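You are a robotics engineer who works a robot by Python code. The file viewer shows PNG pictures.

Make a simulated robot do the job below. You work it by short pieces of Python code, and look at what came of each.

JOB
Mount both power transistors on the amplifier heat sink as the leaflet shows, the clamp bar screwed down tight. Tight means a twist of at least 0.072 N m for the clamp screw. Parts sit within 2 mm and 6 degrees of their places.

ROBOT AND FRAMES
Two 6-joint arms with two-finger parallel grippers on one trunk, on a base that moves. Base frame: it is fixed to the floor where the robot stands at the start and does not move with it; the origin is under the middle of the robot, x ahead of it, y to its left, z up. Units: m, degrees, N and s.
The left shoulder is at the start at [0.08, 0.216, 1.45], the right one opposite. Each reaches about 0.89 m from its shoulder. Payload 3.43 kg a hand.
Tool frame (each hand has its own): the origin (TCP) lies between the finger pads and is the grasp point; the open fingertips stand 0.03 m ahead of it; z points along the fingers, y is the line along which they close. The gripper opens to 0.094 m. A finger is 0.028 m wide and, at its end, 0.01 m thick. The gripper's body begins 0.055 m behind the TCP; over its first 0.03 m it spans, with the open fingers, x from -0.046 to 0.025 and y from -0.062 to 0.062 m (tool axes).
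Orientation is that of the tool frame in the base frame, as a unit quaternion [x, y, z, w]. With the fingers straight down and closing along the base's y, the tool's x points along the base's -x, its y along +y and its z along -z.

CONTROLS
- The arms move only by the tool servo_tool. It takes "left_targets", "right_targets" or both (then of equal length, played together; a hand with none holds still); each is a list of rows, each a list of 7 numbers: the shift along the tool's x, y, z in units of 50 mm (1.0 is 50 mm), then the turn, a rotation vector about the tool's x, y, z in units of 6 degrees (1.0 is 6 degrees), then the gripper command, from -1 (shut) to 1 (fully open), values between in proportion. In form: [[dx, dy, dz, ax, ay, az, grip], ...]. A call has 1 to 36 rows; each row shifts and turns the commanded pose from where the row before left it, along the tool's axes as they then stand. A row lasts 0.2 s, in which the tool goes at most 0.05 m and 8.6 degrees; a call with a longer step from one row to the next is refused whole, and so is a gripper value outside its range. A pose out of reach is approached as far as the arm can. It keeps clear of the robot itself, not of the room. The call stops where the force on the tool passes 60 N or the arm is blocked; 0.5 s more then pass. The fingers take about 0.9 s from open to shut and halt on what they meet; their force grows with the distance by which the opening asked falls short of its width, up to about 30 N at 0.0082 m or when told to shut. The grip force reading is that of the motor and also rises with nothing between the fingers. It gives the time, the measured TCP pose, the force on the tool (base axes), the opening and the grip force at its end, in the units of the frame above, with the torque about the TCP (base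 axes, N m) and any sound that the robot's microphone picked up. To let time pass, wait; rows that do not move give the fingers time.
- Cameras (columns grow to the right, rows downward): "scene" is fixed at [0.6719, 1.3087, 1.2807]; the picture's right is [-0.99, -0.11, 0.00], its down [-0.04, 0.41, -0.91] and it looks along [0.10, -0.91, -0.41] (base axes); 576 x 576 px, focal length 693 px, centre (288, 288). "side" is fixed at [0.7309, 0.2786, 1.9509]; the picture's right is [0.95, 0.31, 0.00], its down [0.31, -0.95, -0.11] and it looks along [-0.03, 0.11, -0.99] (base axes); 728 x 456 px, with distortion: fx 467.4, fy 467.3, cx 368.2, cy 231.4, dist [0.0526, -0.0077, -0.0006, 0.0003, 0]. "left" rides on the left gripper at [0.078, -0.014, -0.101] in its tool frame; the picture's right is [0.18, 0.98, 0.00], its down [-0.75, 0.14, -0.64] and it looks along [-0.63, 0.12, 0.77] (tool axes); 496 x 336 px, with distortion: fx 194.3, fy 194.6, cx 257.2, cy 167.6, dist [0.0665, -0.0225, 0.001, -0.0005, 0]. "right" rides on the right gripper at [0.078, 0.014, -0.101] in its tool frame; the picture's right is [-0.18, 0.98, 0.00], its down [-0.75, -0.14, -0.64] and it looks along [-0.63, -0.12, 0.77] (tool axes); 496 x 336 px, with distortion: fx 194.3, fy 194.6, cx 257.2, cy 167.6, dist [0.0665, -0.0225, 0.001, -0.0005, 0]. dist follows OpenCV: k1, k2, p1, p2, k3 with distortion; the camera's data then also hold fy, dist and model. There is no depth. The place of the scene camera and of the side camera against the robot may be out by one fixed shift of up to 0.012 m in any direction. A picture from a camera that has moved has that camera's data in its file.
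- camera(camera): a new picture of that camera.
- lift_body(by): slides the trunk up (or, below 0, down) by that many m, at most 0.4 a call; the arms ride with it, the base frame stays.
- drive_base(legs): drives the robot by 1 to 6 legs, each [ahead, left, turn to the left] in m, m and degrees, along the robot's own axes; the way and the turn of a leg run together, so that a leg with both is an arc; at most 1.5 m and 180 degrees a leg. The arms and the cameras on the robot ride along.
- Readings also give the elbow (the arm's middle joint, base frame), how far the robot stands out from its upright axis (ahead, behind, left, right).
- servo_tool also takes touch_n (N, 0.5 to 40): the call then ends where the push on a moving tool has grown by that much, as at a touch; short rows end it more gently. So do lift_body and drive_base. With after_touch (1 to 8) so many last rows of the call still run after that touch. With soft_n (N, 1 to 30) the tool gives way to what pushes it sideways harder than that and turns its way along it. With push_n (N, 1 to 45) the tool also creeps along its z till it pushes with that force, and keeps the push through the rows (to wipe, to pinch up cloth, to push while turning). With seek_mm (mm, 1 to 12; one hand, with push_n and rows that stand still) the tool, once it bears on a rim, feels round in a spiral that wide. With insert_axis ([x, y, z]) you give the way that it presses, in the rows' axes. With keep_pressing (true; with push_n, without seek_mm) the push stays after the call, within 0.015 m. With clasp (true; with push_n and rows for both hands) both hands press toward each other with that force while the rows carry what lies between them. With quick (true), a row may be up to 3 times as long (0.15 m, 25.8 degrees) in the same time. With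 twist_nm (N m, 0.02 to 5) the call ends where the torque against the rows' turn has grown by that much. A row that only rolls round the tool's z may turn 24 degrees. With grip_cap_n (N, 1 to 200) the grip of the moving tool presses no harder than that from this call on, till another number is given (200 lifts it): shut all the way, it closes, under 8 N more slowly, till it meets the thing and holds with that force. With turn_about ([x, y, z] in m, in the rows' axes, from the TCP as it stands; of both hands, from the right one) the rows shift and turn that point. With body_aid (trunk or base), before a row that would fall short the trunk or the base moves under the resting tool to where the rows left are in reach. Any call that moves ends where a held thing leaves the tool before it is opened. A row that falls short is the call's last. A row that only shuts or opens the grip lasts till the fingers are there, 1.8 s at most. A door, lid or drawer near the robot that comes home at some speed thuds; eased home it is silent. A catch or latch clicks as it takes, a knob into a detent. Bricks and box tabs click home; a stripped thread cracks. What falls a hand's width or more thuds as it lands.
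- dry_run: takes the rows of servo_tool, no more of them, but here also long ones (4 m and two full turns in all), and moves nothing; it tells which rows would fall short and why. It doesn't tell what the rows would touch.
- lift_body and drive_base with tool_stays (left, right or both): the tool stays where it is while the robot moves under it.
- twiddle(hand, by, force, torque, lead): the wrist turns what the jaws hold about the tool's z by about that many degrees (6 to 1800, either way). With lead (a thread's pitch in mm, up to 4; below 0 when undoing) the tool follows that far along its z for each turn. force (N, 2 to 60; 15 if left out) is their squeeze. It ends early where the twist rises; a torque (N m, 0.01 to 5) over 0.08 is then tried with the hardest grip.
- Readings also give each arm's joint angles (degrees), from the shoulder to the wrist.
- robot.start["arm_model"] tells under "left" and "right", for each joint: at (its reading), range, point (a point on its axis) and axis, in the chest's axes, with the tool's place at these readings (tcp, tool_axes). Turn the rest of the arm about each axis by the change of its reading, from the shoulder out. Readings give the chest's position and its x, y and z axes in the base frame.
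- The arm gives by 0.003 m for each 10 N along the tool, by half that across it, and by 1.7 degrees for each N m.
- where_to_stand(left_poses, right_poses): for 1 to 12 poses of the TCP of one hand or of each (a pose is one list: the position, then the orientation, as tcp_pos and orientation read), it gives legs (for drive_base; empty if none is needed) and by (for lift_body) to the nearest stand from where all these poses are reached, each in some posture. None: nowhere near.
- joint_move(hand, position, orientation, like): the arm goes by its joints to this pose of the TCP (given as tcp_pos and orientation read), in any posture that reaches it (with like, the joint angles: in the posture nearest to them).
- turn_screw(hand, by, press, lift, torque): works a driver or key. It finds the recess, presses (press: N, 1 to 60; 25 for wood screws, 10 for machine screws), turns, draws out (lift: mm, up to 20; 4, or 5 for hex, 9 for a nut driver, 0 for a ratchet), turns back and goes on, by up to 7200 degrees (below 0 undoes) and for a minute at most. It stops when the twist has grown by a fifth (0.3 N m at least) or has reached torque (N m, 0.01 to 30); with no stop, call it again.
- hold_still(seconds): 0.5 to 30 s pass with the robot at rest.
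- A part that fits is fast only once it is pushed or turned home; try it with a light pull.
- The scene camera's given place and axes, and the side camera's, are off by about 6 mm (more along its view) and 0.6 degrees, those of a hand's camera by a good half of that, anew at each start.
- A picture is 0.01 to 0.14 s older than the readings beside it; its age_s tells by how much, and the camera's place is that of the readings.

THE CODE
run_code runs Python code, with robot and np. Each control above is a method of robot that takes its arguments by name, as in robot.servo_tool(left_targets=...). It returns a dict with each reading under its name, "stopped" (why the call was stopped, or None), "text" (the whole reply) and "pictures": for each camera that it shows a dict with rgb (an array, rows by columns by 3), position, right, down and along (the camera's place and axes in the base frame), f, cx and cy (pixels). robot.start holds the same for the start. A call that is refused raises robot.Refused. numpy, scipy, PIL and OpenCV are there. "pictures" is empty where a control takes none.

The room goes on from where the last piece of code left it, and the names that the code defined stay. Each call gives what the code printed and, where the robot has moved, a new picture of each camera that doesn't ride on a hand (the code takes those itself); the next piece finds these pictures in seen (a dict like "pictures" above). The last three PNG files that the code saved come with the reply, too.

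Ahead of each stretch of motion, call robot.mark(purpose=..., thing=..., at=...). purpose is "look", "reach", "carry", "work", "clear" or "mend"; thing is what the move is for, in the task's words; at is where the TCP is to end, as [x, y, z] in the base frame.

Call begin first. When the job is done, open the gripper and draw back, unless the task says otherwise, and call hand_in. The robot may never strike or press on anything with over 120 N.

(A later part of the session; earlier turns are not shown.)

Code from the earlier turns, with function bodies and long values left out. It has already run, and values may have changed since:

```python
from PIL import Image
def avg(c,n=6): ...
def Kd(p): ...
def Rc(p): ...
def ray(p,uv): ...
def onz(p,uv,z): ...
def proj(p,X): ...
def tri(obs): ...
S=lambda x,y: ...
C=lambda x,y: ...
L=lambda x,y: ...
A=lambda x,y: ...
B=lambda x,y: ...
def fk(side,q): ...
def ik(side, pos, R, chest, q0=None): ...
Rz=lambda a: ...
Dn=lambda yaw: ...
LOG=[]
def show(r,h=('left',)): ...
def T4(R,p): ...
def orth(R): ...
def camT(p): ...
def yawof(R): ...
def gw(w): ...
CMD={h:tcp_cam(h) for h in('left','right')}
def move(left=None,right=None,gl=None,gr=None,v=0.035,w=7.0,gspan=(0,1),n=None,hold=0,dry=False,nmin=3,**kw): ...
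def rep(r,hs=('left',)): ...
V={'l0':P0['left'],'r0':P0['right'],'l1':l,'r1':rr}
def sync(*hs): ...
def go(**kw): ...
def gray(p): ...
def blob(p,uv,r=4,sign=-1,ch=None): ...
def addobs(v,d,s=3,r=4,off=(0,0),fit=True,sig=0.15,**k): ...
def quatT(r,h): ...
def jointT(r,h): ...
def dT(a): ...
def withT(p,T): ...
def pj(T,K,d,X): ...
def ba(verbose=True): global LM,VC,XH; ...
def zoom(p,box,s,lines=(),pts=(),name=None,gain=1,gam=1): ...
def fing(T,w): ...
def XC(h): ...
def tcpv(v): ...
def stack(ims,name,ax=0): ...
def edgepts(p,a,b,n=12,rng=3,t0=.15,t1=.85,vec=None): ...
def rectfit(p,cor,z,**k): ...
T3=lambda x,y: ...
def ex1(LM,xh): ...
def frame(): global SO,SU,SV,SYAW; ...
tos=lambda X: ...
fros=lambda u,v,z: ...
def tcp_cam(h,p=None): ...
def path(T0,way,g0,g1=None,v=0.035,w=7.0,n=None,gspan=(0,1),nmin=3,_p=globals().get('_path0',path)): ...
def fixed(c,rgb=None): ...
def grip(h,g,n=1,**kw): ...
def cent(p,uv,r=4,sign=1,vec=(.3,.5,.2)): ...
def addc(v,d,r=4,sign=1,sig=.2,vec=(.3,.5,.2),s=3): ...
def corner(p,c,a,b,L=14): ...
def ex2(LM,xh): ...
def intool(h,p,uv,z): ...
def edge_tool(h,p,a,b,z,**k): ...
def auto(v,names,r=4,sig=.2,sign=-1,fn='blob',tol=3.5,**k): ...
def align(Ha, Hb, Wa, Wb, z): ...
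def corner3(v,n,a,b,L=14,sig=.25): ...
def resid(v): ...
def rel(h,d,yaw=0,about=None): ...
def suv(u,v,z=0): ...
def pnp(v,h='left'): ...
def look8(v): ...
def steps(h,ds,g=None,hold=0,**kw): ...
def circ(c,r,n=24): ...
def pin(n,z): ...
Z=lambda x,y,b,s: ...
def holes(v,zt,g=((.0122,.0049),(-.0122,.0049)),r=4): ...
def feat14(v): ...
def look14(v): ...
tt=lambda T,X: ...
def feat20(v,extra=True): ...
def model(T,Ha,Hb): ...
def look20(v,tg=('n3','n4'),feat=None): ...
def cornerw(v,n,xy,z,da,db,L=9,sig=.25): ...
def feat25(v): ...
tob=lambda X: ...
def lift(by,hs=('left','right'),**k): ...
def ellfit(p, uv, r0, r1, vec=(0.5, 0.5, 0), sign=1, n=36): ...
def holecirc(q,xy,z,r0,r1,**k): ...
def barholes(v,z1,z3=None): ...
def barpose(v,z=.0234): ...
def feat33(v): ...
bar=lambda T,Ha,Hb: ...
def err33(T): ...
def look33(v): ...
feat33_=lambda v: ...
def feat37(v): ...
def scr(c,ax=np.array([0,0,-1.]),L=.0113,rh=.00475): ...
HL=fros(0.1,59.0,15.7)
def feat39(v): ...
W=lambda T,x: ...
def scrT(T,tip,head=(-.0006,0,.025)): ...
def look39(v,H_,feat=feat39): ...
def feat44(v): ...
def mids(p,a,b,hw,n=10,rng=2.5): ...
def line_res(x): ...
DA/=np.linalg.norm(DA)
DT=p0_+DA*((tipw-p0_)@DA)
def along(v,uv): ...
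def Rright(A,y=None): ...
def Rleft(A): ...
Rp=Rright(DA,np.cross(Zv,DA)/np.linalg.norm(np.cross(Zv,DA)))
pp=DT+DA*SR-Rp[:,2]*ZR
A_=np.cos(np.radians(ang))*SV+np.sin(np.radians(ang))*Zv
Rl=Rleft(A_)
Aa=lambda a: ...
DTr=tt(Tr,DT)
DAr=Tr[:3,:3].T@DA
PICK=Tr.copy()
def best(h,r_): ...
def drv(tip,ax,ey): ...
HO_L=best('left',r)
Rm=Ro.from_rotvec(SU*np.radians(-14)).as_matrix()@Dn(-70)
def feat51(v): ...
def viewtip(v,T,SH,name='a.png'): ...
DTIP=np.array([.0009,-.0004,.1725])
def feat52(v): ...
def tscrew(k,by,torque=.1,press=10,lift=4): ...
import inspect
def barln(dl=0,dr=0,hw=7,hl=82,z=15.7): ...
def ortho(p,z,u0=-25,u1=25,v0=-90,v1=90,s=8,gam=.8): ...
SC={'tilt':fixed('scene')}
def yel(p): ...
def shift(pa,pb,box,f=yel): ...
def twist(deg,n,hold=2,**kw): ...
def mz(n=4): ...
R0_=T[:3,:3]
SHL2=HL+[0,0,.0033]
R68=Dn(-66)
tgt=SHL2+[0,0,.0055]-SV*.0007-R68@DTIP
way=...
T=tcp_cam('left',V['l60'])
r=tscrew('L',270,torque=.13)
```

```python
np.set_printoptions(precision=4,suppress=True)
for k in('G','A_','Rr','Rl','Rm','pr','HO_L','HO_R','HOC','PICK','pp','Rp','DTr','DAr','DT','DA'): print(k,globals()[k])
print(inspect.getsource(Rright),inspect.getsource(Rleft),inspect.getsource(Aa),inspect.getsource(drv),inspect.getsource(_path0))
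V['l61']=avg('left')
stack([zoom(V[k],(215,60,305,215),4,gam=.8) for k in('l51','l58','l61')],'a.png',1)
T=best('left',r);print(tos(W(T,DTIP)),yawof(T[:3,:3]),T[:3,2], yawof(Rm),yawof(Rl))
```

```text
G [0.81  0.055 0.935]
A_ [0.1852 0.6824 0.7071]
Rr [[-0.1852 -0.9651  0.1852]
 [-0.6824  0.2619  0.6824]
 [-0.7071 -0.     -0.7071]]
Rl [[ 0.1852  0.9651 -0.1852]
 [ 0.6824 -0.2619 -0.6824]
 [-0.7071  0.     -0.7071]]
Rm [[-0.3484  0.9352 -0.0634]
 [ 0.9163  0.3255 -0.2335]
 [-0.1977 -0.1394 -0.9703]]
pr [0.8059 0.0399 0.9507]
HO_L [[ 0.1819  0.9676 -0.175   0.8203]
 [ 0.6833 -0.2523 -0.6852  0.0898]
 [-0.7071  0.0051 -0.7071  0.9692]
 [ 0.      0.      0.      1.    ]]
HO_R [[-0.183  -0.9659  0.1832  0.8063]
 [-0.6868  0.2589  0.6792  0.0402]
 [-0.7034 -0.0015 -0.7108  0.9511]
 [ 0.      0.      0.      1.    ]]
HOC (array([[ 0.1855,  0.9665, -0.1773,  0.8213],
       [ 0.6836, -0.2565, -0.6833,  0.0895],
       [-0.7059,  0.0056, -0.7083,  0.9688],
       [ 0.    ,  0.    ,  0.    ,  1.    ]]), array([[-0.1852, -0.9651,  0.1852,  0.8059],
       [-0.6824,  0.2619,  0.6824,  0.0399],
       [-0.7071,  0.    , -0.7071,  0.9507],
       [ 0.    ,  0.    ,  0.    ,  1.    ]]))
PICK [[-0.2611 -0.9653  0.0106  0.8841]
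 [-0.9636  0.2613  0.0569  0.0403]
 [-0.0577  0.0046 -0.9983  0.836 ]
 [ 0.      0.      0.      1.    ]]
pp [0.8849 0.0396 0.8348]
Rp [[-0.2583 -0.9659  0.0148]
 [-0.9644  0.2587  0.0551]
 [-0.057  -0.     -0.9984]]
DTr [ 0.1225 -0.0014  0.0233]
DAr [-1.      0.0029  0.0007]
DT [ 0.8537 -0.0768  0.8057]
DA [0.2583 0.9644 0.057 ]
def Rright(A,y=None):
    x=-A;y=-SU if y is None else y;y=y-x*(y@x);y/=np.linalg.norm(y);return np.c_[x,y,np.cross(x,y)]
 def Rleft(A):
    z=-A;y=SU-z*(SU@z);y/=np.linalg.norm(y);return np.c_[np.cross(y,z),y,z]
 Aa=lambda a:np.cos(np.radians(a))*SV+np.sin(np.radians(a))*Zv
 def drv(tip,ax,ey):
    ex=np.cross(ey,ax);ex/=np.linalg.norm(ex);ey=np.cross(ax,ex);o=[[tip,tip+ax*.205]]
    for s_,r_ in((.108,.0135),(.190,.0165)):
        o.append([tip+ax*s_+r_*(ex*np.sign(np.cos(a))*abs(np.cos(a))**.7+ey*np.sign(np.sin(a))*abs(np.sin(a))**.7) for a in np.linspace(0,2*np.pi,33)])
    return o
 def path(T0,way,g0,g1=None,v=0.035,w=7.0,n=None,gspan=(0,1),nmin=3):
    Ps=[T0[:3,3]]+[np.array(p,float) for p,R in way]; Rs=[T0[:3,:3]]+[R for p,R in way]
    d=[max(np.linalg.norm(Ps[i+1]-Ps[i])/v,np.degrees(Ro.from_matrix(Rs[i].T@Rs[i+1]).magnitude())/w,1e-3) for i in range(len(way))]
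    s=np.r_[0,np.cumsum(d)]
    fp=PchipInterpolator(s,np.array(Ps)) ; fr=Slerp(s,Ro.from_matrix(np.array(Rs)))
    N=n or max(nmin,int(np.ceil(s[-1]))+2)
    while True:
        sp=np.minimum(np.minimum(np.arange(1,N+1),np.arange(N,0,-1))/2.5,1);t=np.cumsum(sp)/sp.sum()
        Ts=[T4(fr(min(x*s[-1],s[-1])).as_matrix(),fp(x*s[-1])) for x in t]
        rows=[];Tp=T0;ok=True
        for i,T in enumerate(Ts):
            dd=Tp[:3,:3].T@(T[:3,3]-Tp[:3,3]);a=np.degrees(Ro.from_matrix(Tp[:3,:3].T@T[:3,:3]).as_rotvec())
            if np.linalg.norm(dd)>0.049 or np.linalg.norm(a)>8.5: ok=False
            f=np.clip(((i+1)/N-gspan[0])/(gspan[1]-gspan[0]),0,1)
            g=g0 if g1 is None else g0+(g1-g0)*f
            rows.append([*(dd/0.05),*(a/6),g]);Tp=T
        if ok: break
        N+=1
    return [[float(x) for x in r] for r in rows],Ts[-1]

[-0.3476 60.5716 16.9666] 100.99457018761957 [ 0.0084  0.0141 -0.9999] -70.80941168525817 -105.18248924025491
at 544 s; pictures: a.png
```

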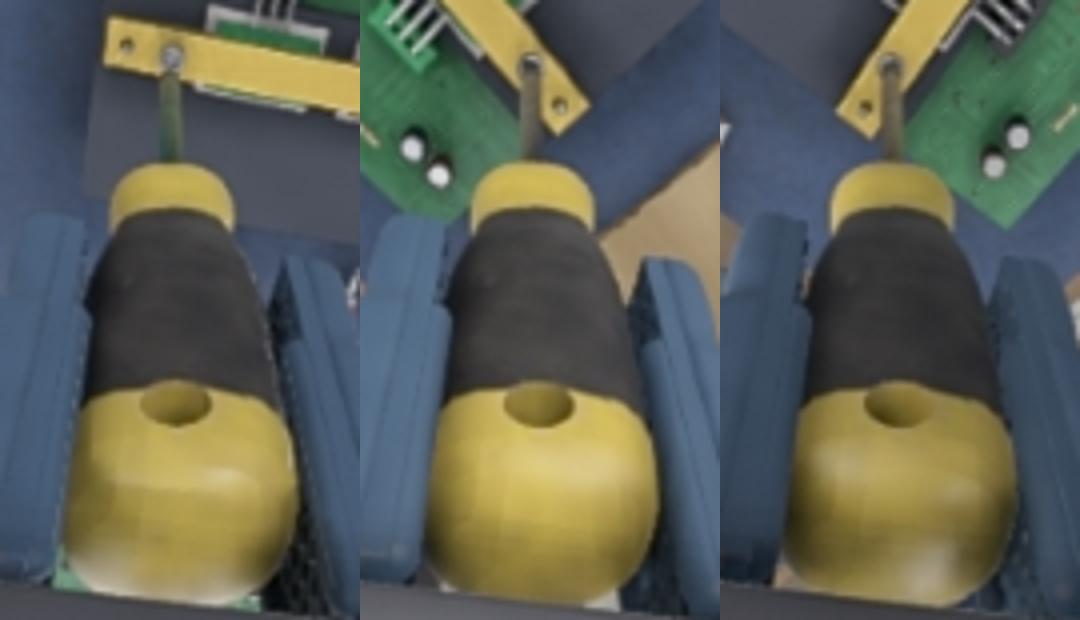

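```python
CMD['left']=T;R0_=T[:3,:3]
pH=HO_L[:3,3]+[0,0,.12];RH=HO_L[:3,:3]
way=[(T[:3,3]+[0,0,.012],R0_),(np.array([.80,.395,1.066]),Dn(48)),(np.array([.80,.31,1.072]),Dn(-15)),(np.array([.803,.21,1.083]),Rm),(pH,RH)]
rows,_=path(CMD['left'],way,-1,None,.03,8.2);print(len(rows))
robot.mark(purpose='carry',thing='screwdriver (back to the right hand, to be laid down)',at=[float(x) for x in pH])
r=go(left=way,v=.03,w=8.2)
V['r8']=avg('right');Tl_=best('left',r);Tr_=tcp_cam('right',V['r8'])
print('tip in right tool',tt(Tr_,W(Tl_,DTIP)),'axis',Tr_[:3,:3].T@-Tl_[:3,2],'want',DTr+[0,0,.06],DAr)
Image.fromarray(V['r8']['rgb'].astype(np.uint8)).resize((992,672),Image.BICUBIC).save('a.png')
```

```text
30
t 550.5 stopped None
left [0.8201 0.088  1.0887] [0.731, 0.565, -0.3, 0.238] F [-0.5, 0.6, -1.2] M [0.02, 0.01, 0.02] w 0.0326 g 30.3 q [-16.5, 42.2, 0.0, 50.4, 45.1, -93.7, -90.9]
chest [0.2175, 0.1222, 1.4988] [0.2139, 0.1234, 5.4]
  bycam [0.8206 0.089  1.0886] yaw -104.38 z [-0.1689 -0.6864 -0.7073] cam-cmd mm [ 0.35 -0.79 -0.59] deg [-0.05 -0.27  0.23]
  > left joints allow a turn about the tool's z of: [80.0, -260.0]
tip in right tool [ 0.1235 -0.0025  0.0853] axis [-0.9999  0.014  -0.0039] want [ 0.1225 -0.0014  0.0833] [-1.      0.0029  0.0007]
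at 551 s; pictures: scene, side, a.png
```

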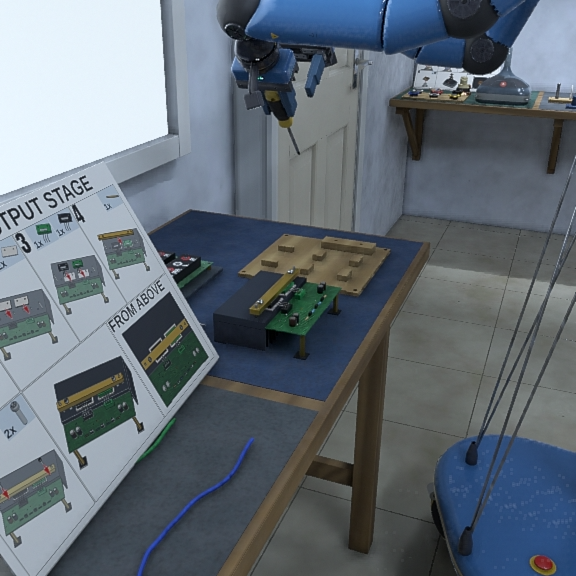

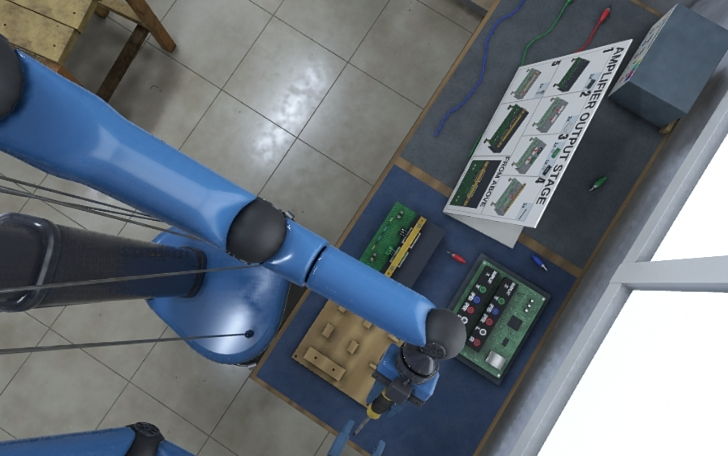

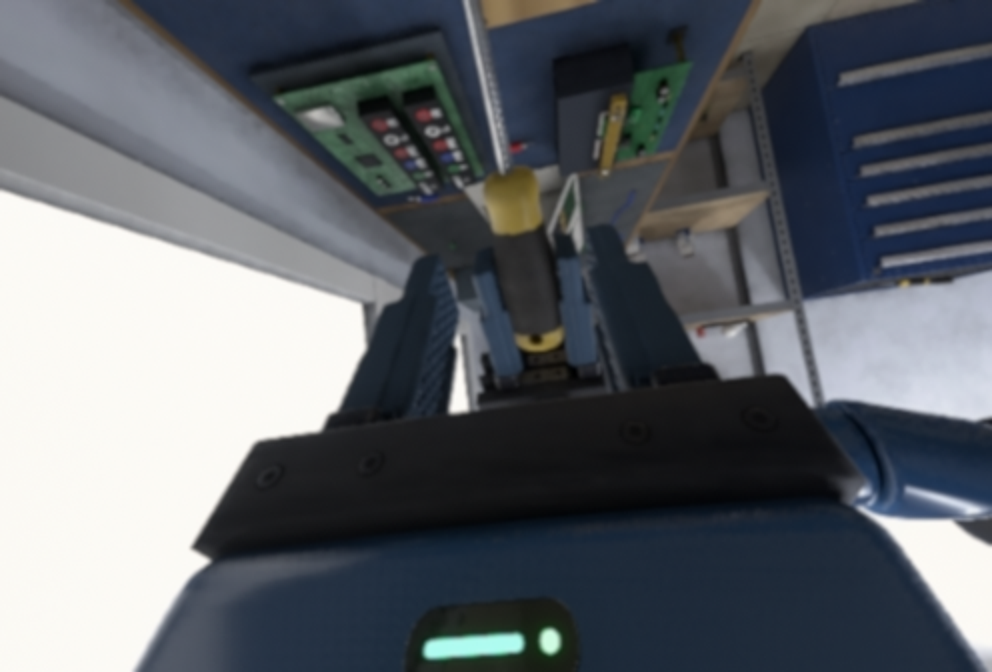

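```python
for l in LOG:
    if l[0]=='right': print(l[1]['time'],l[1]['right_tcp_pos'],l[1]['right_gripper_width'],l[1]['right_grip_force'],l[1]['right_wrist_force'])
Rr_=CMD['right'][:3,:3];pr2=CMD['right'][:3,3]+Rr_@np.array([.001,-.0005,.0615])
robot.mark(purpose='reach',thing='screwdriver (take it from the left hand)',at=[float(x) for x in pr2])
r=go(right=[(pr2,Rr_)],v=.02)
V['r9']=avg('right');Tr_=tcp_cam('right',V['r9'])
print('tip in right tool',tt(Tr_,W(Tl_,DTIP)),'axis',Tr_[:3,:3].T@-Tl_[:3,2],'want',DTr,DAr)
stack([zoom(V[k],(160,0,360,220),4,gam=.7) for k in('r7','r9')],'a.png',1)
```

```text
4.8 [0.841, 0.0402, 1.0692] 0.0939 0.0 [0.1, 0.2, 0.2]
7.2 [0.7974, -0.1529, 0.9823] 0.0939 0.0 [-0.2, 0.1, 0.5]
64.7 [0.797, -0.154, 0.9127] 0.0939 0.1 [0.8, 0.7, -0.4]
106.9 [0.8851, 0.0376, 0.8623] 0.0514 0.0 [0.1, 0.2, 0.3]
108.5 [0.8837, 0.04, 0.8355] 0.0514 0.0 [-0.7, 0.6, -0.1]
109.7 [0.8841, 0.0399, 0.8358] 0.0281 29.9 [0.0, 0.4, 0.8]
112.6 [0.8077, 0.0393, 0.951] 0.0281 30.1 [-1.3, 0.2, -0.5]
117.6 [0.8076, 0.0395, 0.9501] 0.0522 0.1 [0.3, -0.6, 0.1]
119.1 [0.7974, -0.004, 0.992] 0.0522 0.1 [-0.1, 0.5, -0.2]
121.1 [0.7971, -0.0017, 1.1117] 0.0522 0.0 [-0.5, -0.3, 0.4]
t 552.3 stopped None
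right [0.8085 0.0387 1.0663] [-0.562, 0.734, 0.231, 0.302] F [-0.3, 0.1, -0.7] M [0.03, 0.0, -0.01] w 0.0522 g 0.1 q [7.2, 16.5, 0.0, 89.2, 43.3, -92.1, -69.7]
chest [0.2174, 0.1223, 1.4988] [0.2138, 0.1235, 5.4]
  bycam [0.8066 0.039  1.0684] yaw 74.93 z [ 0.1835  0.6789 -0.7109] cam-cmd mm [ 0.16 -1.02 -0.56] deg [-0.31  0.03  0.11]
  > right joints allow a turn about the tool's z of: [240.0, -100.0]
tip in right tool [ 0.1217 -0.0026  0.0236] axis [-0.9999  0.0148 -0.0059] want [ 0.1225 -0.0014  0.0233] [-1.      0.0029  0.0007]
at 552 s; pictures: scene, side, a.png
```

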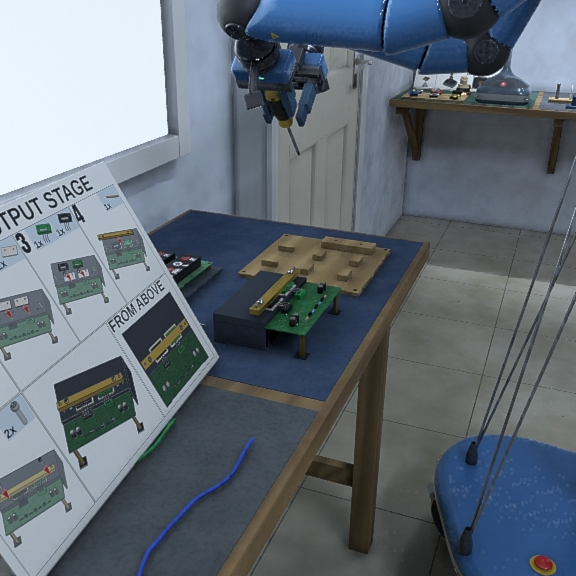

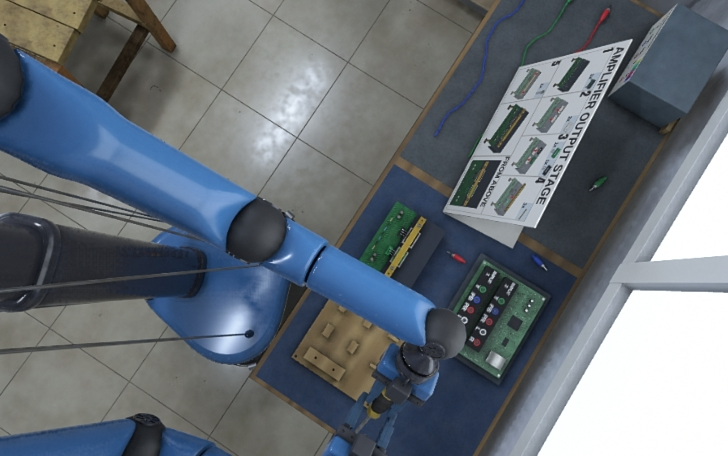

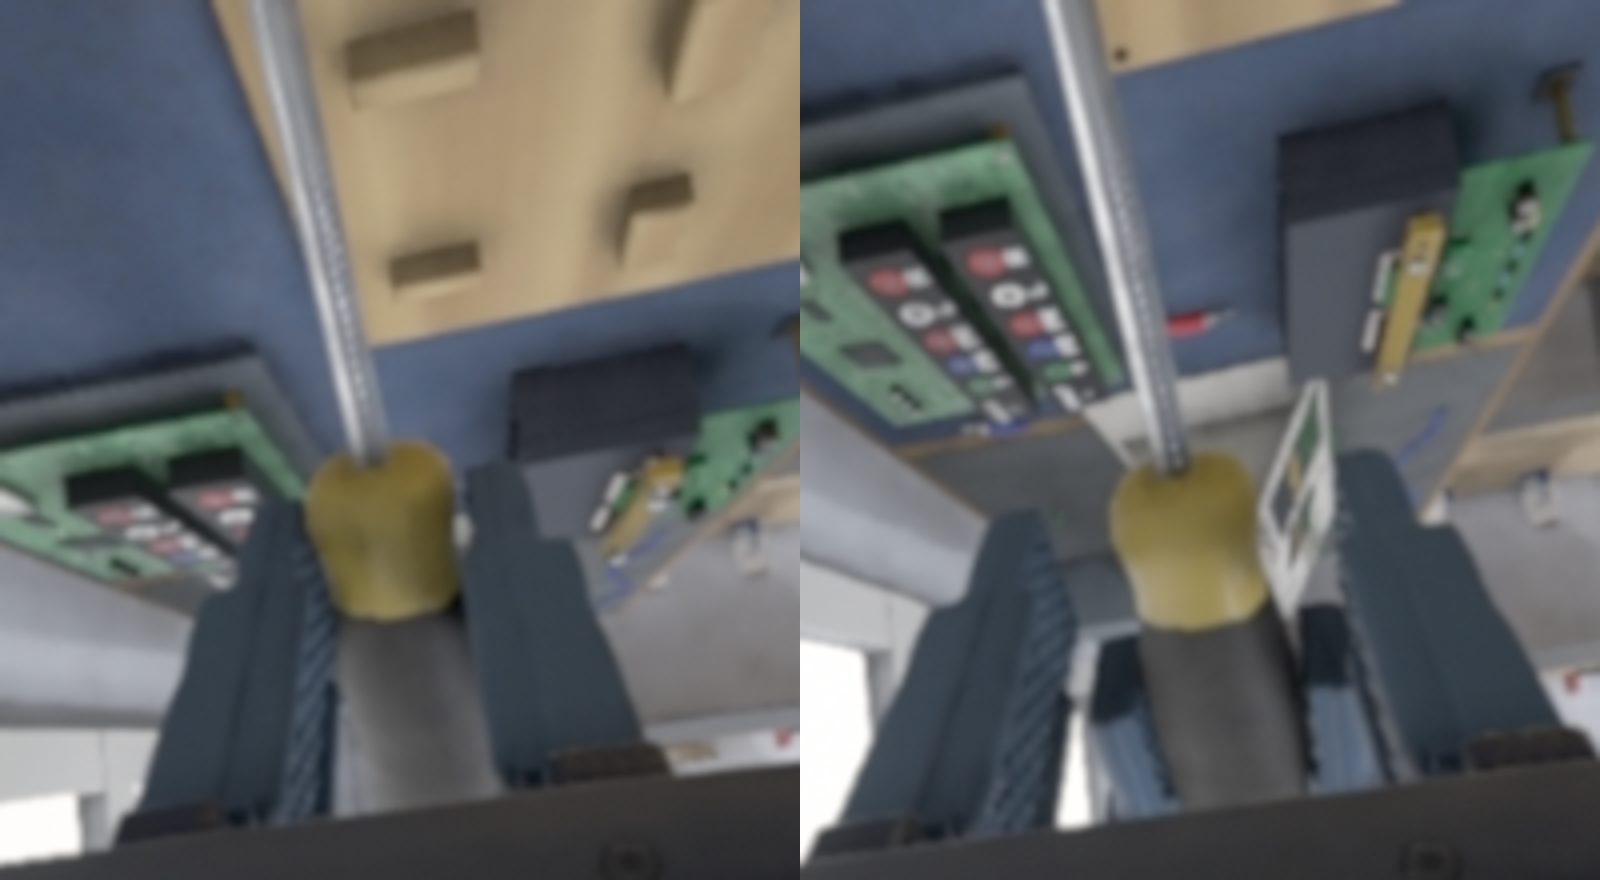

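```python
r=grip('right',-1)
if .025<r['right_gripper_width']<.032 and r['right_grip_force']>25:
    robot.mark(purpose='clear',thing='screwdriver (left hand lets go)',at=[float(x) for x in CMD['left'][:3,3]+A_*.09])
    r=grip('left',gw(.056))
V['r10']=avg('right')
stack([zoom(V[k],(160,0,360,220),4,gam=.7) for k in('r7','r10')],'a.png',1)
```

```text
t 553.0 stopped None
right [0.808  0.0388 1.0662] [-0.563, 0.734, 0.232, 0.302] F [-2.9, -0.8, 0.6] M [0.03, 0.03, 0.04] w 0.0277 g 30.3 q [7.2, 16.5, 0.0, 89.2, 43.4, -92.2, -69.7]
chest [0.2174, 0.1224, 1.4988] [0.2138, 0.1235, 5.4]
  bycam [0.8062 0.0391 1.0683] yaw 74.99 z [ 0.1817  0.6798 -0.7105] cam-cmd mm [-0.31 -0.95 -0.61] deg [-0.26  0.11  0.18]
  > right joints allow a turn about the tool's z of: [240.0, -100.0]
t 553.8 stopped None
left [0.8214 0.0879 1.0893] [0.733, 0.562, -0.299, 0.237] F [0.9, -0.3, 0.0] M [-0.02, -0.01, 0.02] w 0.0557 g 0.0 q [-16.5, 42.5, 0.0, 50.1, 45.0, -93.8, -91.2]
chest [0.2174, 0.1224, 1.4988] [0.2138, 0.1235, 5.4]
  bycam [0.8193 0.0887 1.0903] yaw -104.83 z [-0.1738 -0.6847 -0.7078] cam-cmd mm [-0.92 -1.14  1.13] deg [-0.02 -0.3  -0.21]
  > left joints allow a turn about the tool's z of: [80.0, -260.0]
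at 554 s; pictures: scene, side, a.png
```

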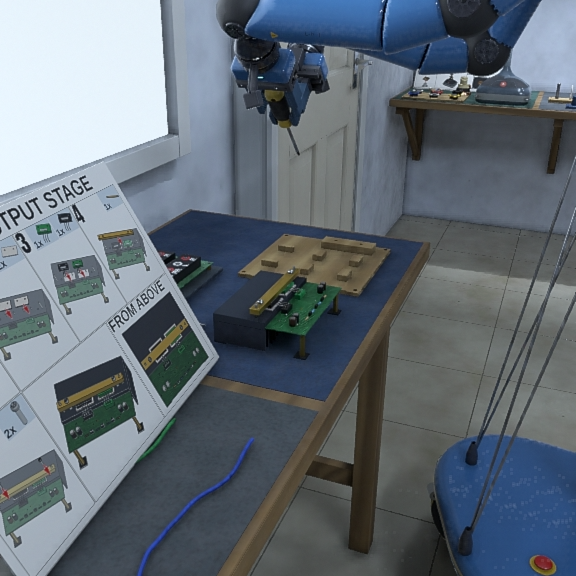

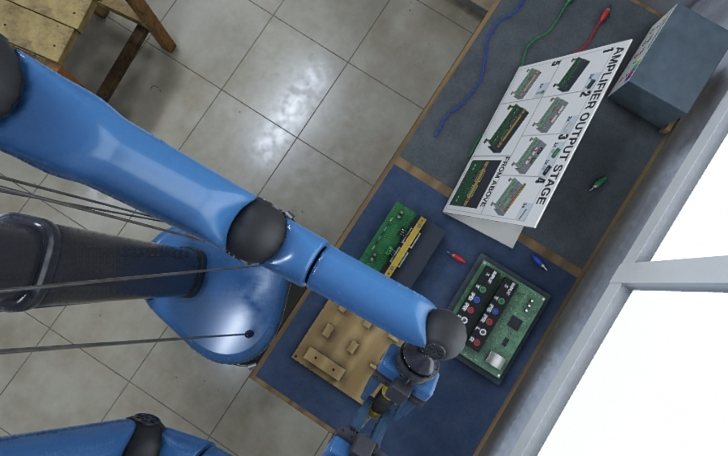

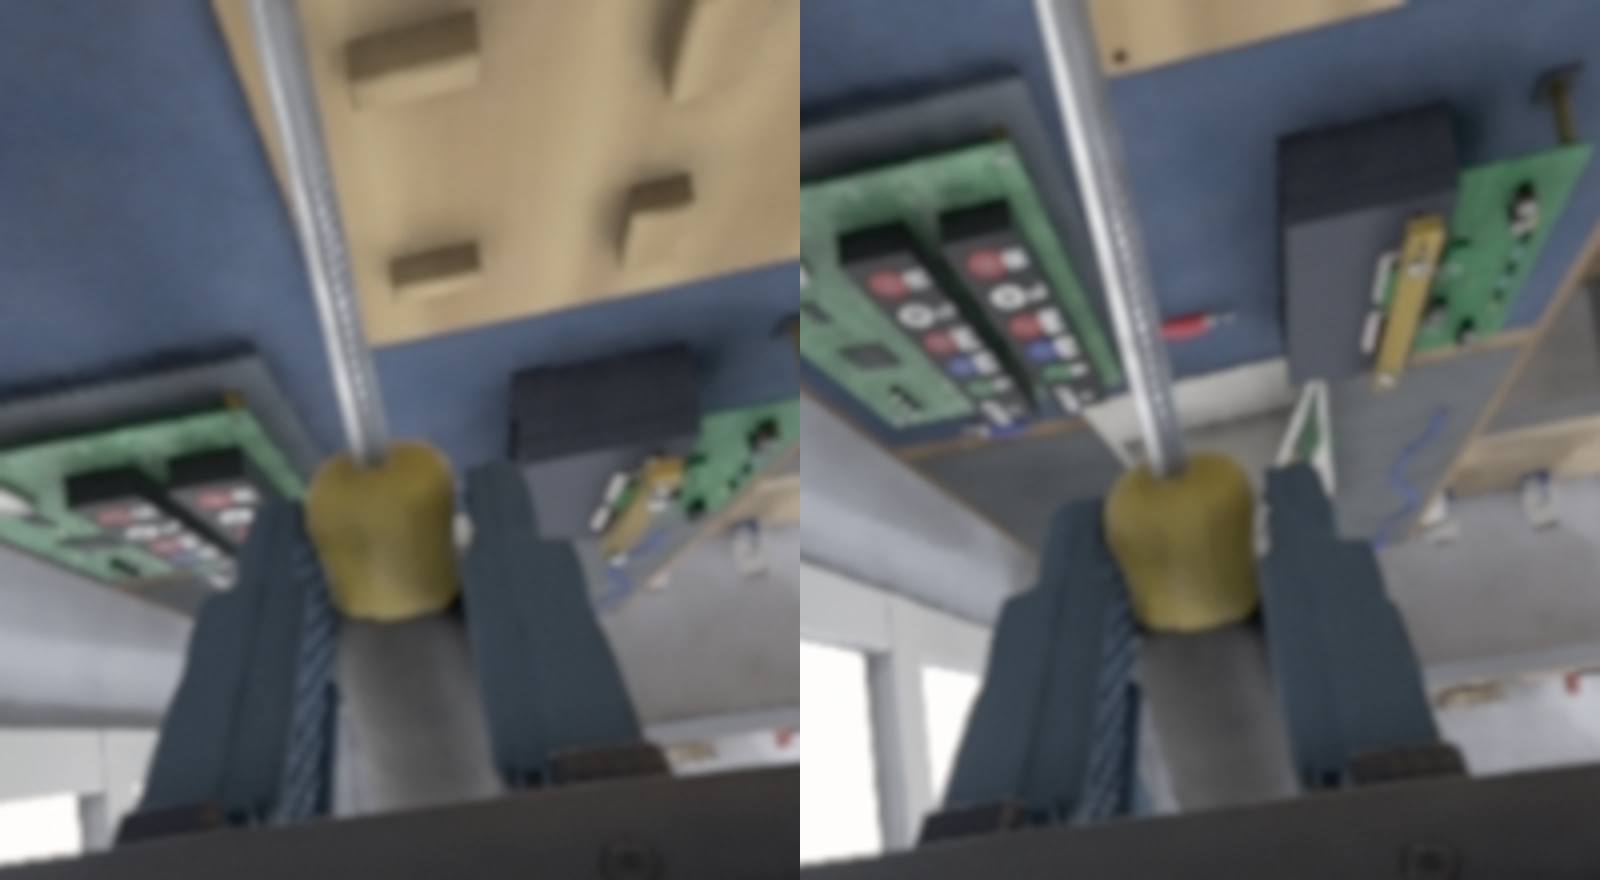

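```python
pL=CMD['left'][:3,3].copy();RL=CMD['left'][:3,:3].copy()
wayL=[(pL+A_*.05,RL),(pL+A_*.09,RL)]
robot.mark(purpose='clear',thing='screwdriver (left hand draws back)',at=[float(x) for x in wayL[-1][0]])
r=go(left=wayL,v=.03)
pdn=PICK[:3,3].copy();Rdn=Rp
wayR=[(pp+[-.035,0,.11],Rright(Aa(20))),(pdn+[0,0,.03],Rdn),(pdn+[0,0,.008],Rdn)]
print(move(right=wayR+[(pdn-[0,0,.004],Rdn)],dry=True)['text'])
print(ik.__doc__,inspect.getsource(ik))
```

```text
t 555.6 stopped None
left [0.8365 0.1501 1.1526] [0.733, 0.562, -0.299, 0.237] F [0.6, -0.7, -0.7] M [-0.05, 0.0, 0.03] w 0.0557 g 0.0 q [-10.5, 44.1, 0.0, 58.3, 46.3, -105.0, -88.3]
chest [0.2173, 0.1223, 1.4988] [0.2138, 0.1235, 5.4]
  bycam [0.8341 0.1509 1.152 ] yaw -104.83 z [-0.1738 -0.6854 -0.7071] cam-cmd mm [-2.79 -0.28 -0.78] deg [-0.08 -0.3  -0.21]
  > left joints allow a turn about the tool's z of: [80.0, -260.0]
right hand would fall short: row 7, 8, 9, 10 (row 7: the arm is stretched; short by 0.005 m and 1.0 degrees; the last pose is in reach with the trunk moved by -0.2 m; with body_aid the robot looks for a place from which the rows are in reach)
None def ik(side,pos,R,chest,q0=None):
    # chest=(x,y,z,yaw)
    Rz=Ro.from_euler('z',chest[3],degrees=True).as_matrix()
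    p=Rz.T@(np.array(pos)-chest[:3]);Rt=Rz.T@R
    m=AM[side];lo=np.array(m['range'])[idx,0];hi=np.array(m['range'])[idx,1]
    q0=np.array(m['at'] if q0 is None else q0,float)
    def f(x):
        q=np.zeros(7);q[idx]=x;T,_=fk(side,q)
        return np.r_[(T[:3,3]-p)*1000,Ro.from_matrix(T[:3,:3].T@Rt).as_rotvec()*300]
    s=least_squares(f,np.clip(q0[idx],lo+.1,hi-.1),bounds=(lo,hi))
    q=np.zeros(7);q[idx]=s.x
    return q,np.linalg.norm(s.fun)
at 556 s; pictures: scene, side
```

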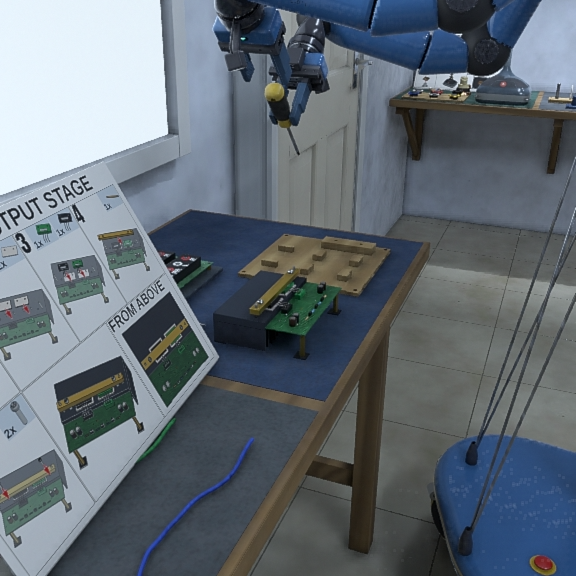

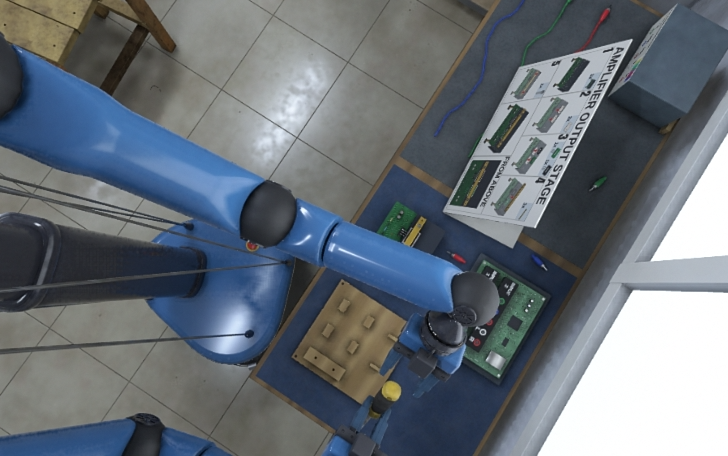

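```python
robot.mark(purpose='carry',thing='screwdriver (back to its place on the bench)',at=[float(x) for x in pdn])
r=lift(-.118)
wayR=[(pp+[-.035,0,.078],Rright(Aa(20))),(pp+[0,0,.028],Rp),(pp+[0,0,.010],Rp)]
r=go(right=wayR,v=.025,w=6)
V['r11']=avg('right');Tr_=best('right',r)
tipR=DTr+[-.002,0,0];print('tip',W(Tr_,tipR),'was',DT,'handle end',W(Tr_,tipR+DAr*.205),'was',DT+DA*.205)
Image.fromarray(V['r11']['rgb'].astype(np.uint8)).resize((992,672),Image.BICUBIC).save('a.png')
```

```text
t 557.5 stopped None
left [0.8354 0.1504 1.0357] [0.733, 0.562, -0.299, 0.237] F [0.0, -0.1, 0.5] M [0.02, 0.04, 0.02] w 0.0557 g 0.0 q [-10.5, 44.1, 0.0, 58.4, 46.3, -105.1, -88.3]
right [0.8067 0.0386 0.9502] [-0.562, 0.734, 0.231, 0.302] F [-0.1, 0.9, 0.0] M [-0.01, 0.03, 0.01] w 0.0279 g 30.3 q [7.2, 16.4, 0.0, 89.3, 43.3, -92.2, -69.7]
chest [0.2166, 0.1222, 1.3832] [0.2139, 0.1235, 5.4]
  bycam [0.8344 0.1512 1.0354] yaw -104.86 z [-0.1725 -0.6845 -0.7083] cam-cmd mm [-2.52 -0.05  0.53] deg [-0.01 -0.43 -0.24]
  bycam [0.8058 0.0401 0.9498] yaw 74.98 z [ 0.1824  0.6795 -0.7107] cam-cmd mm [-0.67  0.03 -1.12] deg [-0.28  0.07  0.17]
t 560.5 stopped None
right [0.8863 0.0385 0.8442] [-0.61, 0.792, 0.017, 0.02] F [-0.6, -0.2, 0.1] M [0.04, 0.03, 0.01] w 0.0279 g 30.4 q [-6.0, 42.4, 0.0, 37.7, 2.8, -78.9, -64.4]
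chest [0.2171, 0.1223, 1.3832] [0.2138, 0.1235, 5.4]
  bycam [0.8849 0.0399 0.8434] yaw 75.25 z [ 0.0107  0.0514 -0.9986] cam-cmd mm [-0.04  0.23 -1.38] deg [-0.21  0.22  0.25]
  > right joints allow a turn about the tool's z of: [230.0, -100.0]
tip [ 0.8566 -0.0763  0.8142] was [ 0.8537 -0.0768  0.8057] handle end [0.9082 0.1218 0.8248] was [0.9067 0.1209 0.8174]
at 560 s; pictures: scene, side, a.png
```

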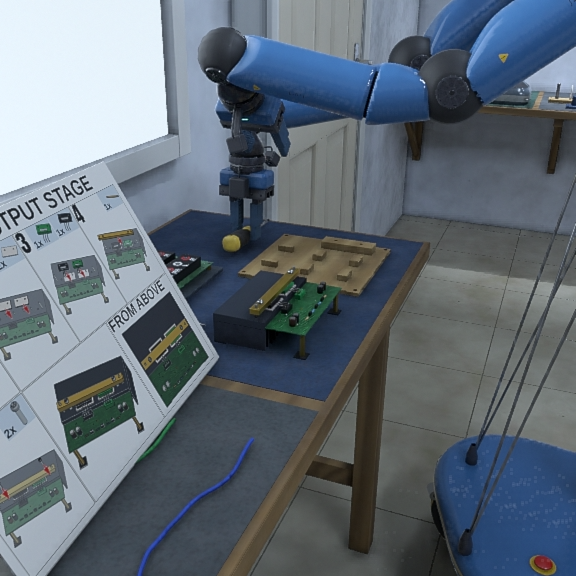

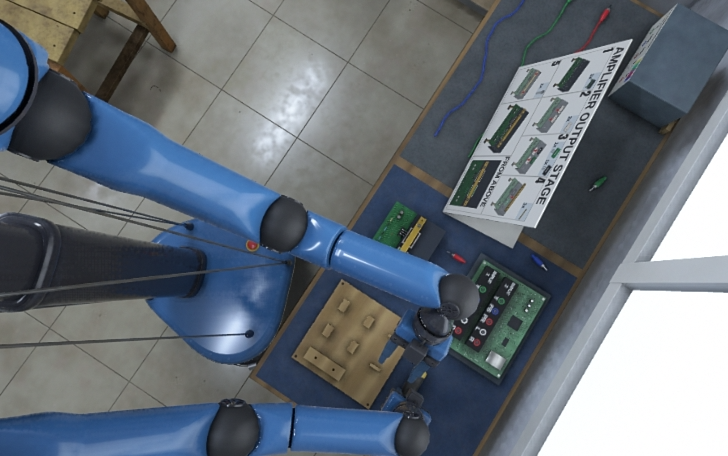

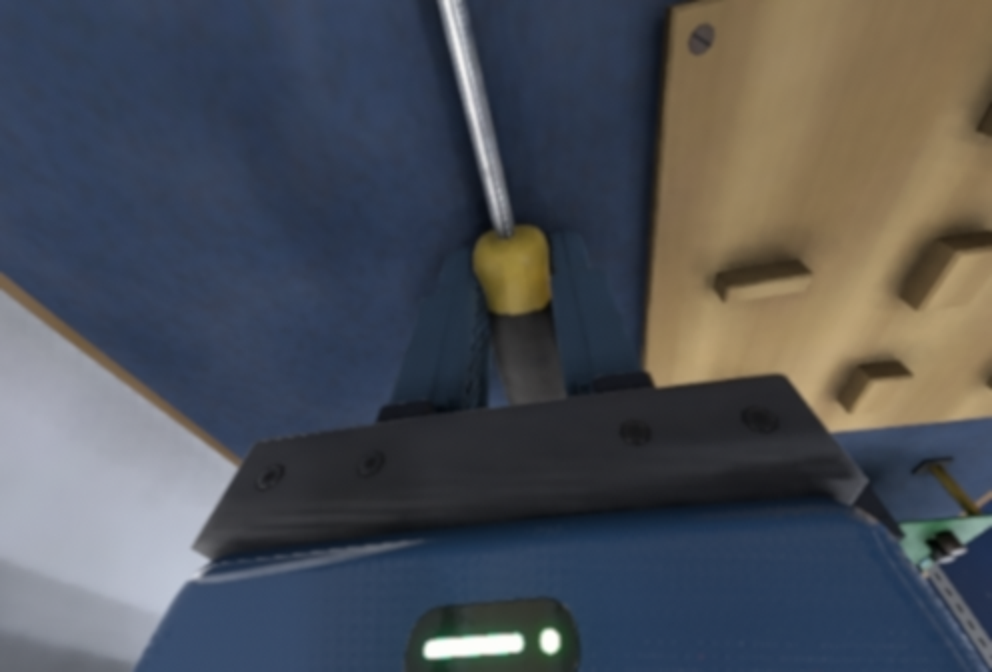

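```python
r=steps('right',[[0,0,-.003]]*2+[[0,0,-.0015]]*5,touch_n=2.5)
Tr_=best('right',r);print('tip',W(Tr_,tipR),'handle end',W(Tr_,tipR+DAr*.205))
```

```text
t 562.3 stopped stopped in row 7 (right hand): the force on the tool changed by as much as was asked; the commanded pose now lies on the row's line, as far along as the tool got
right [0.8853 0.0383 0.8351] [-0.61, 0.792, 0.017, 0.019] F [-0.2, -0.1, 1.1] M [0.0, -0.01, -0.04] w 0.0279 g 29.9 q [-6.0, 43.8, 0.0, 33.3, 2.8, -76.0, -64.6]
chest [0.2167, 0.1223, 1.3831] [0.2138, 0.1235, 5.4]
  bycam [0.8852 0.0392 0.8336] yaw 75.33 z [ 0.0105  0.0491 -0.9987] cam-cmd mm [ 0.24 -0.45  2.33] deg [-0.35  0.22  0.33]
  > right joints allow a turn about the tool's z of: [230.0, -100.0]
  > stopped in row 7 (right hand): the force on the tool changed by as much as was asked; the commanded pose now lies on the row's line, as far along as the tool got
tip [ 0.8564 -0.0769  0.8051] handle end [0.9077 0.1213 0.8152]
at 562 s; pictures: scene, side
```

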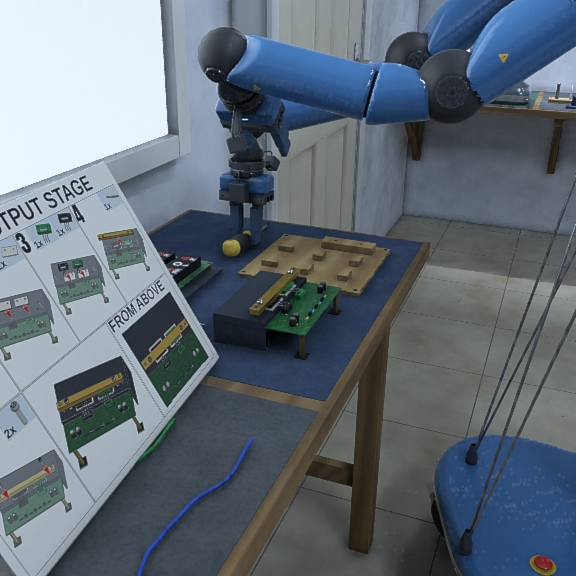

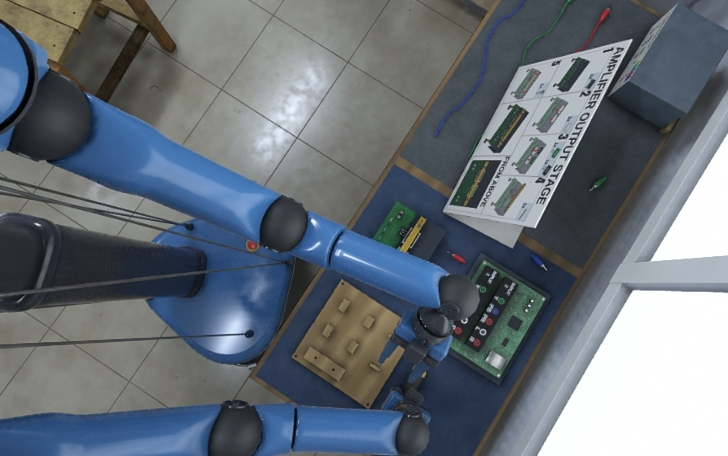

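```python
CMD['right']=best('right',r);pR=CMD['right'][:3,3].copy();RR=CMD['right'][:3,:3].copy()
end=pR+[-.06,-.05,.14]
robot.mark(purpose='clear',thing='screwdriver',at=[float(x) for x in end])
r=grip('right',gw(.052))
r=go(right=[(pR+[0,0,.04],RR),(end,RR)],v=.03)
V['r12']=avg('right');V['l62']=avg('left');SC['end']=fixed('scene');SD=fixed('side')
stack([Image.fromarray(V[k]['rgb'].astype(np.uint8)).resize((868,588),Image.BICUBIC) for k in('r12','l62')],'a.png',1)
zoom(SC['end'],(200,215,350,365),8,[[DT,DT+DA*.205]],gam=.8,name='b.png')
```

```text
t 563.2 stopped None
right [0.8883 0.039  0.8352] [-0.61, 0.792, 0.017, 0.019] F [-0.8, -0.8, -0.4] M [0.0, 0.01, -0.04] w 0.0519 g 0.1 q [-6.1, 43.9, 0.0, 33.0, 2.8, -75.8, -64.5]
chest [0.2169, 0.1223, 1.3832] [0.2139, 0.1235, 5.4]
  bycam [0.885  0.041  0.8341] yaw 75.28 z [ 0.01    0.0502 -0.9987] cam-cmd mm [-0.26  2.22 -0.27] deg [ 0.06  0.03 -0.05]
  > right joints allow a turn about the tool's z of: [230.0, -100.0]
t 565.1 stopped None
right [ 0.8252 -0.011   0.9731] [-0.61, 0.792, 0.014, 0.022] F [-0.1, -0.8, -0.3] M [0.02, -0.01, -0.03] w 0.0519 g 0.0 q [-1.9, 28.3, 0.0, 86.0, 3.1, -112.9, -66.7]
chest [0.2168, 0.1221, 1.3832] [0.2138, 0.1235, 5.4]
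  bycam [ 0.8237 -0.0098  0.9727] yaw 75.26 z [ 0.0158  0.0518 -0.9985] cam-cmd mm [-1.48  1.47 -1.64] deg [ 0.16 -0.3  -0.07]
  > right joints allow a turn about the tool's z of: [230.0, -100.0]
at 565 s; pictures: scene, side, a.png, b.png
```

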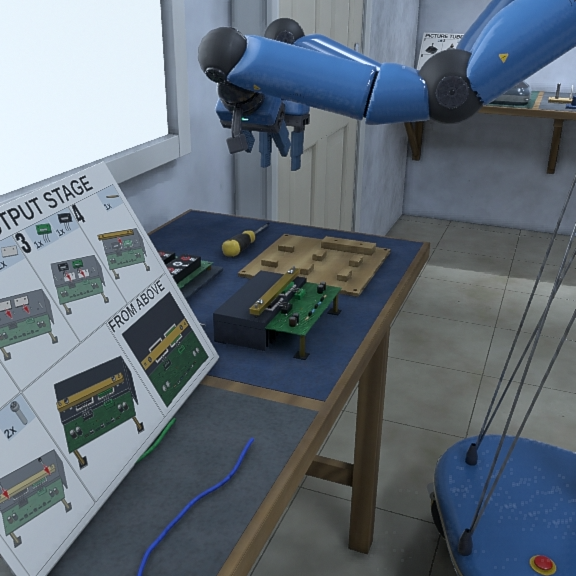

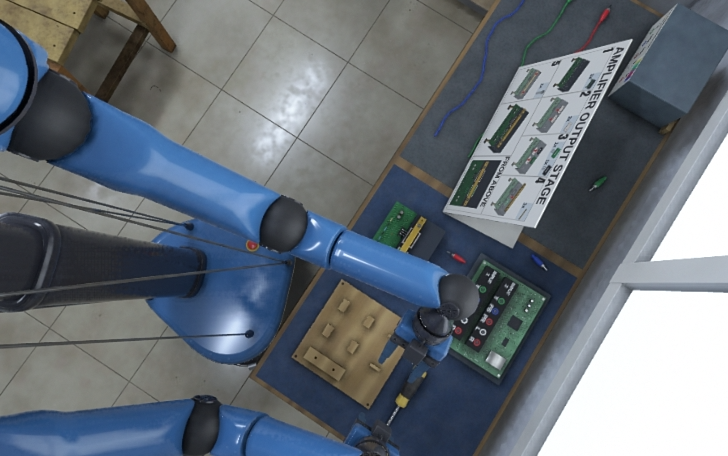

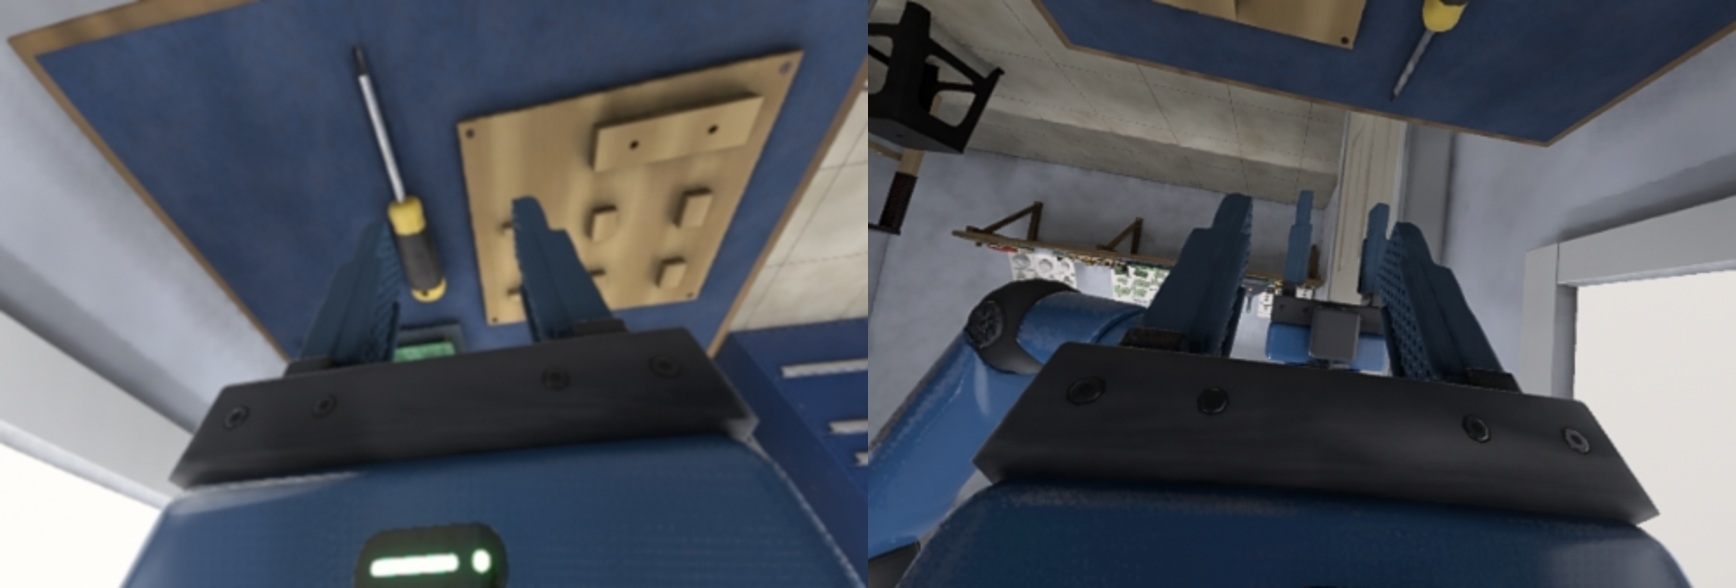

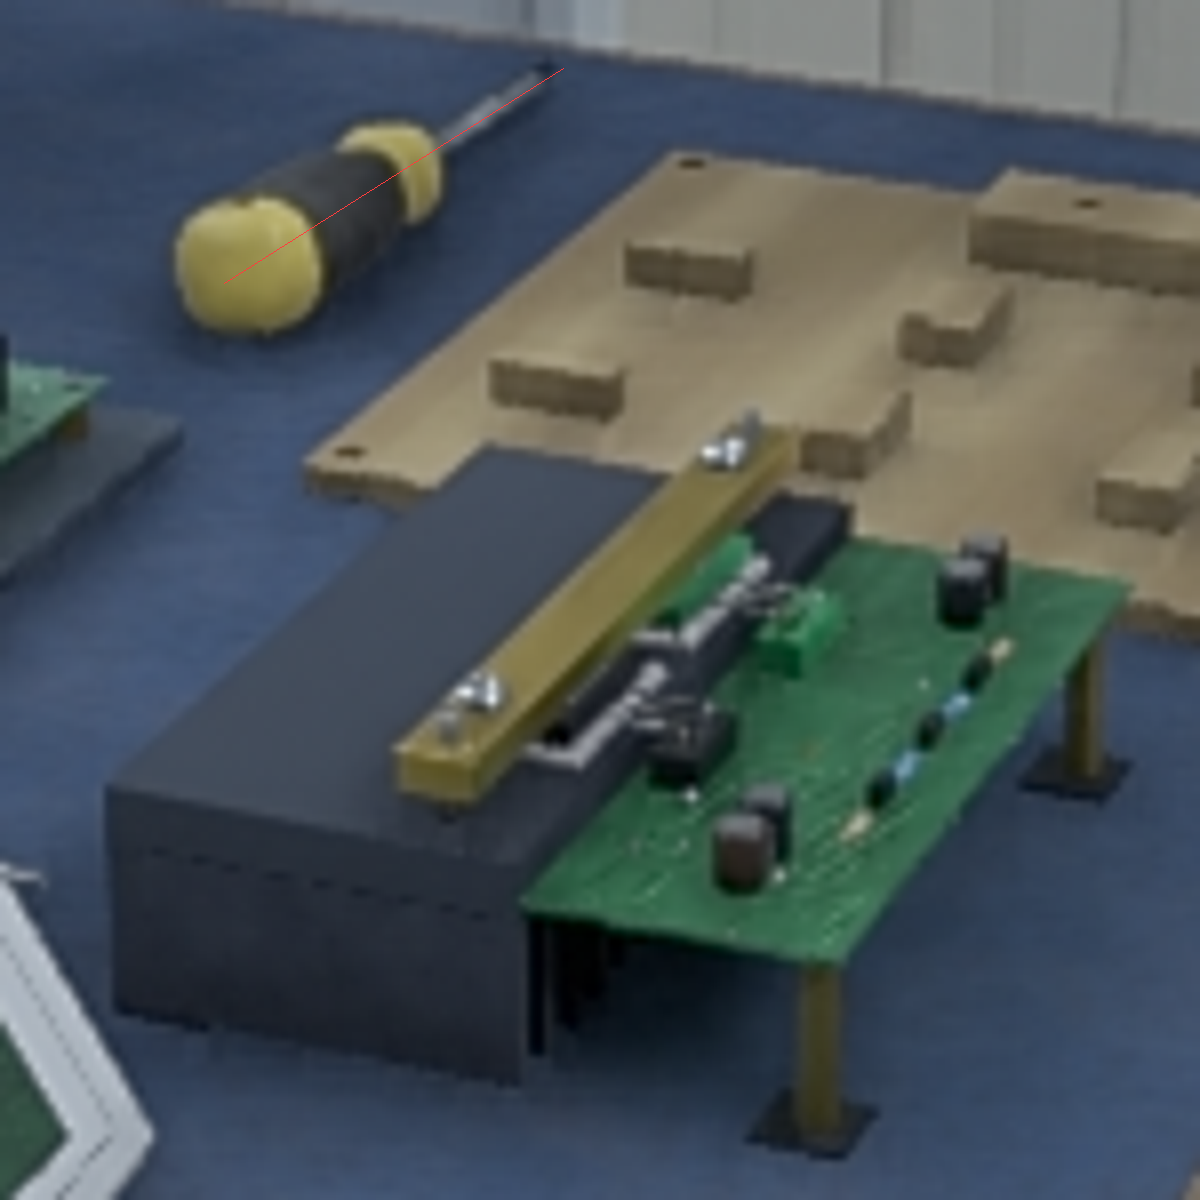

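```python
s0=robot.start['pictures']
a=Image.fromarray(np.asarray(s0['side']['rgb']).astype(np.uint8)).crop((240,0,728,456));b=Image.fromarray(SD['rgb'].astype(np.uint8)).crop((240,0,728,456))
stack([a.resize((854,798),Image.BICUBIC),b.resize((854,798),Image.BICUBIC)],'a.png',1)
for k in('l58','l61'):
    VC[k]=withT(V[k],tcp_cam('left',V[k])@XC('left'))
stack([ortho(VC[k],7.7,u0=-40,u1=25,s=6) for k in('l55','l60','l61')],'b.png',0)
```

```text
at 565 s; pictures: a.png, b.png
```

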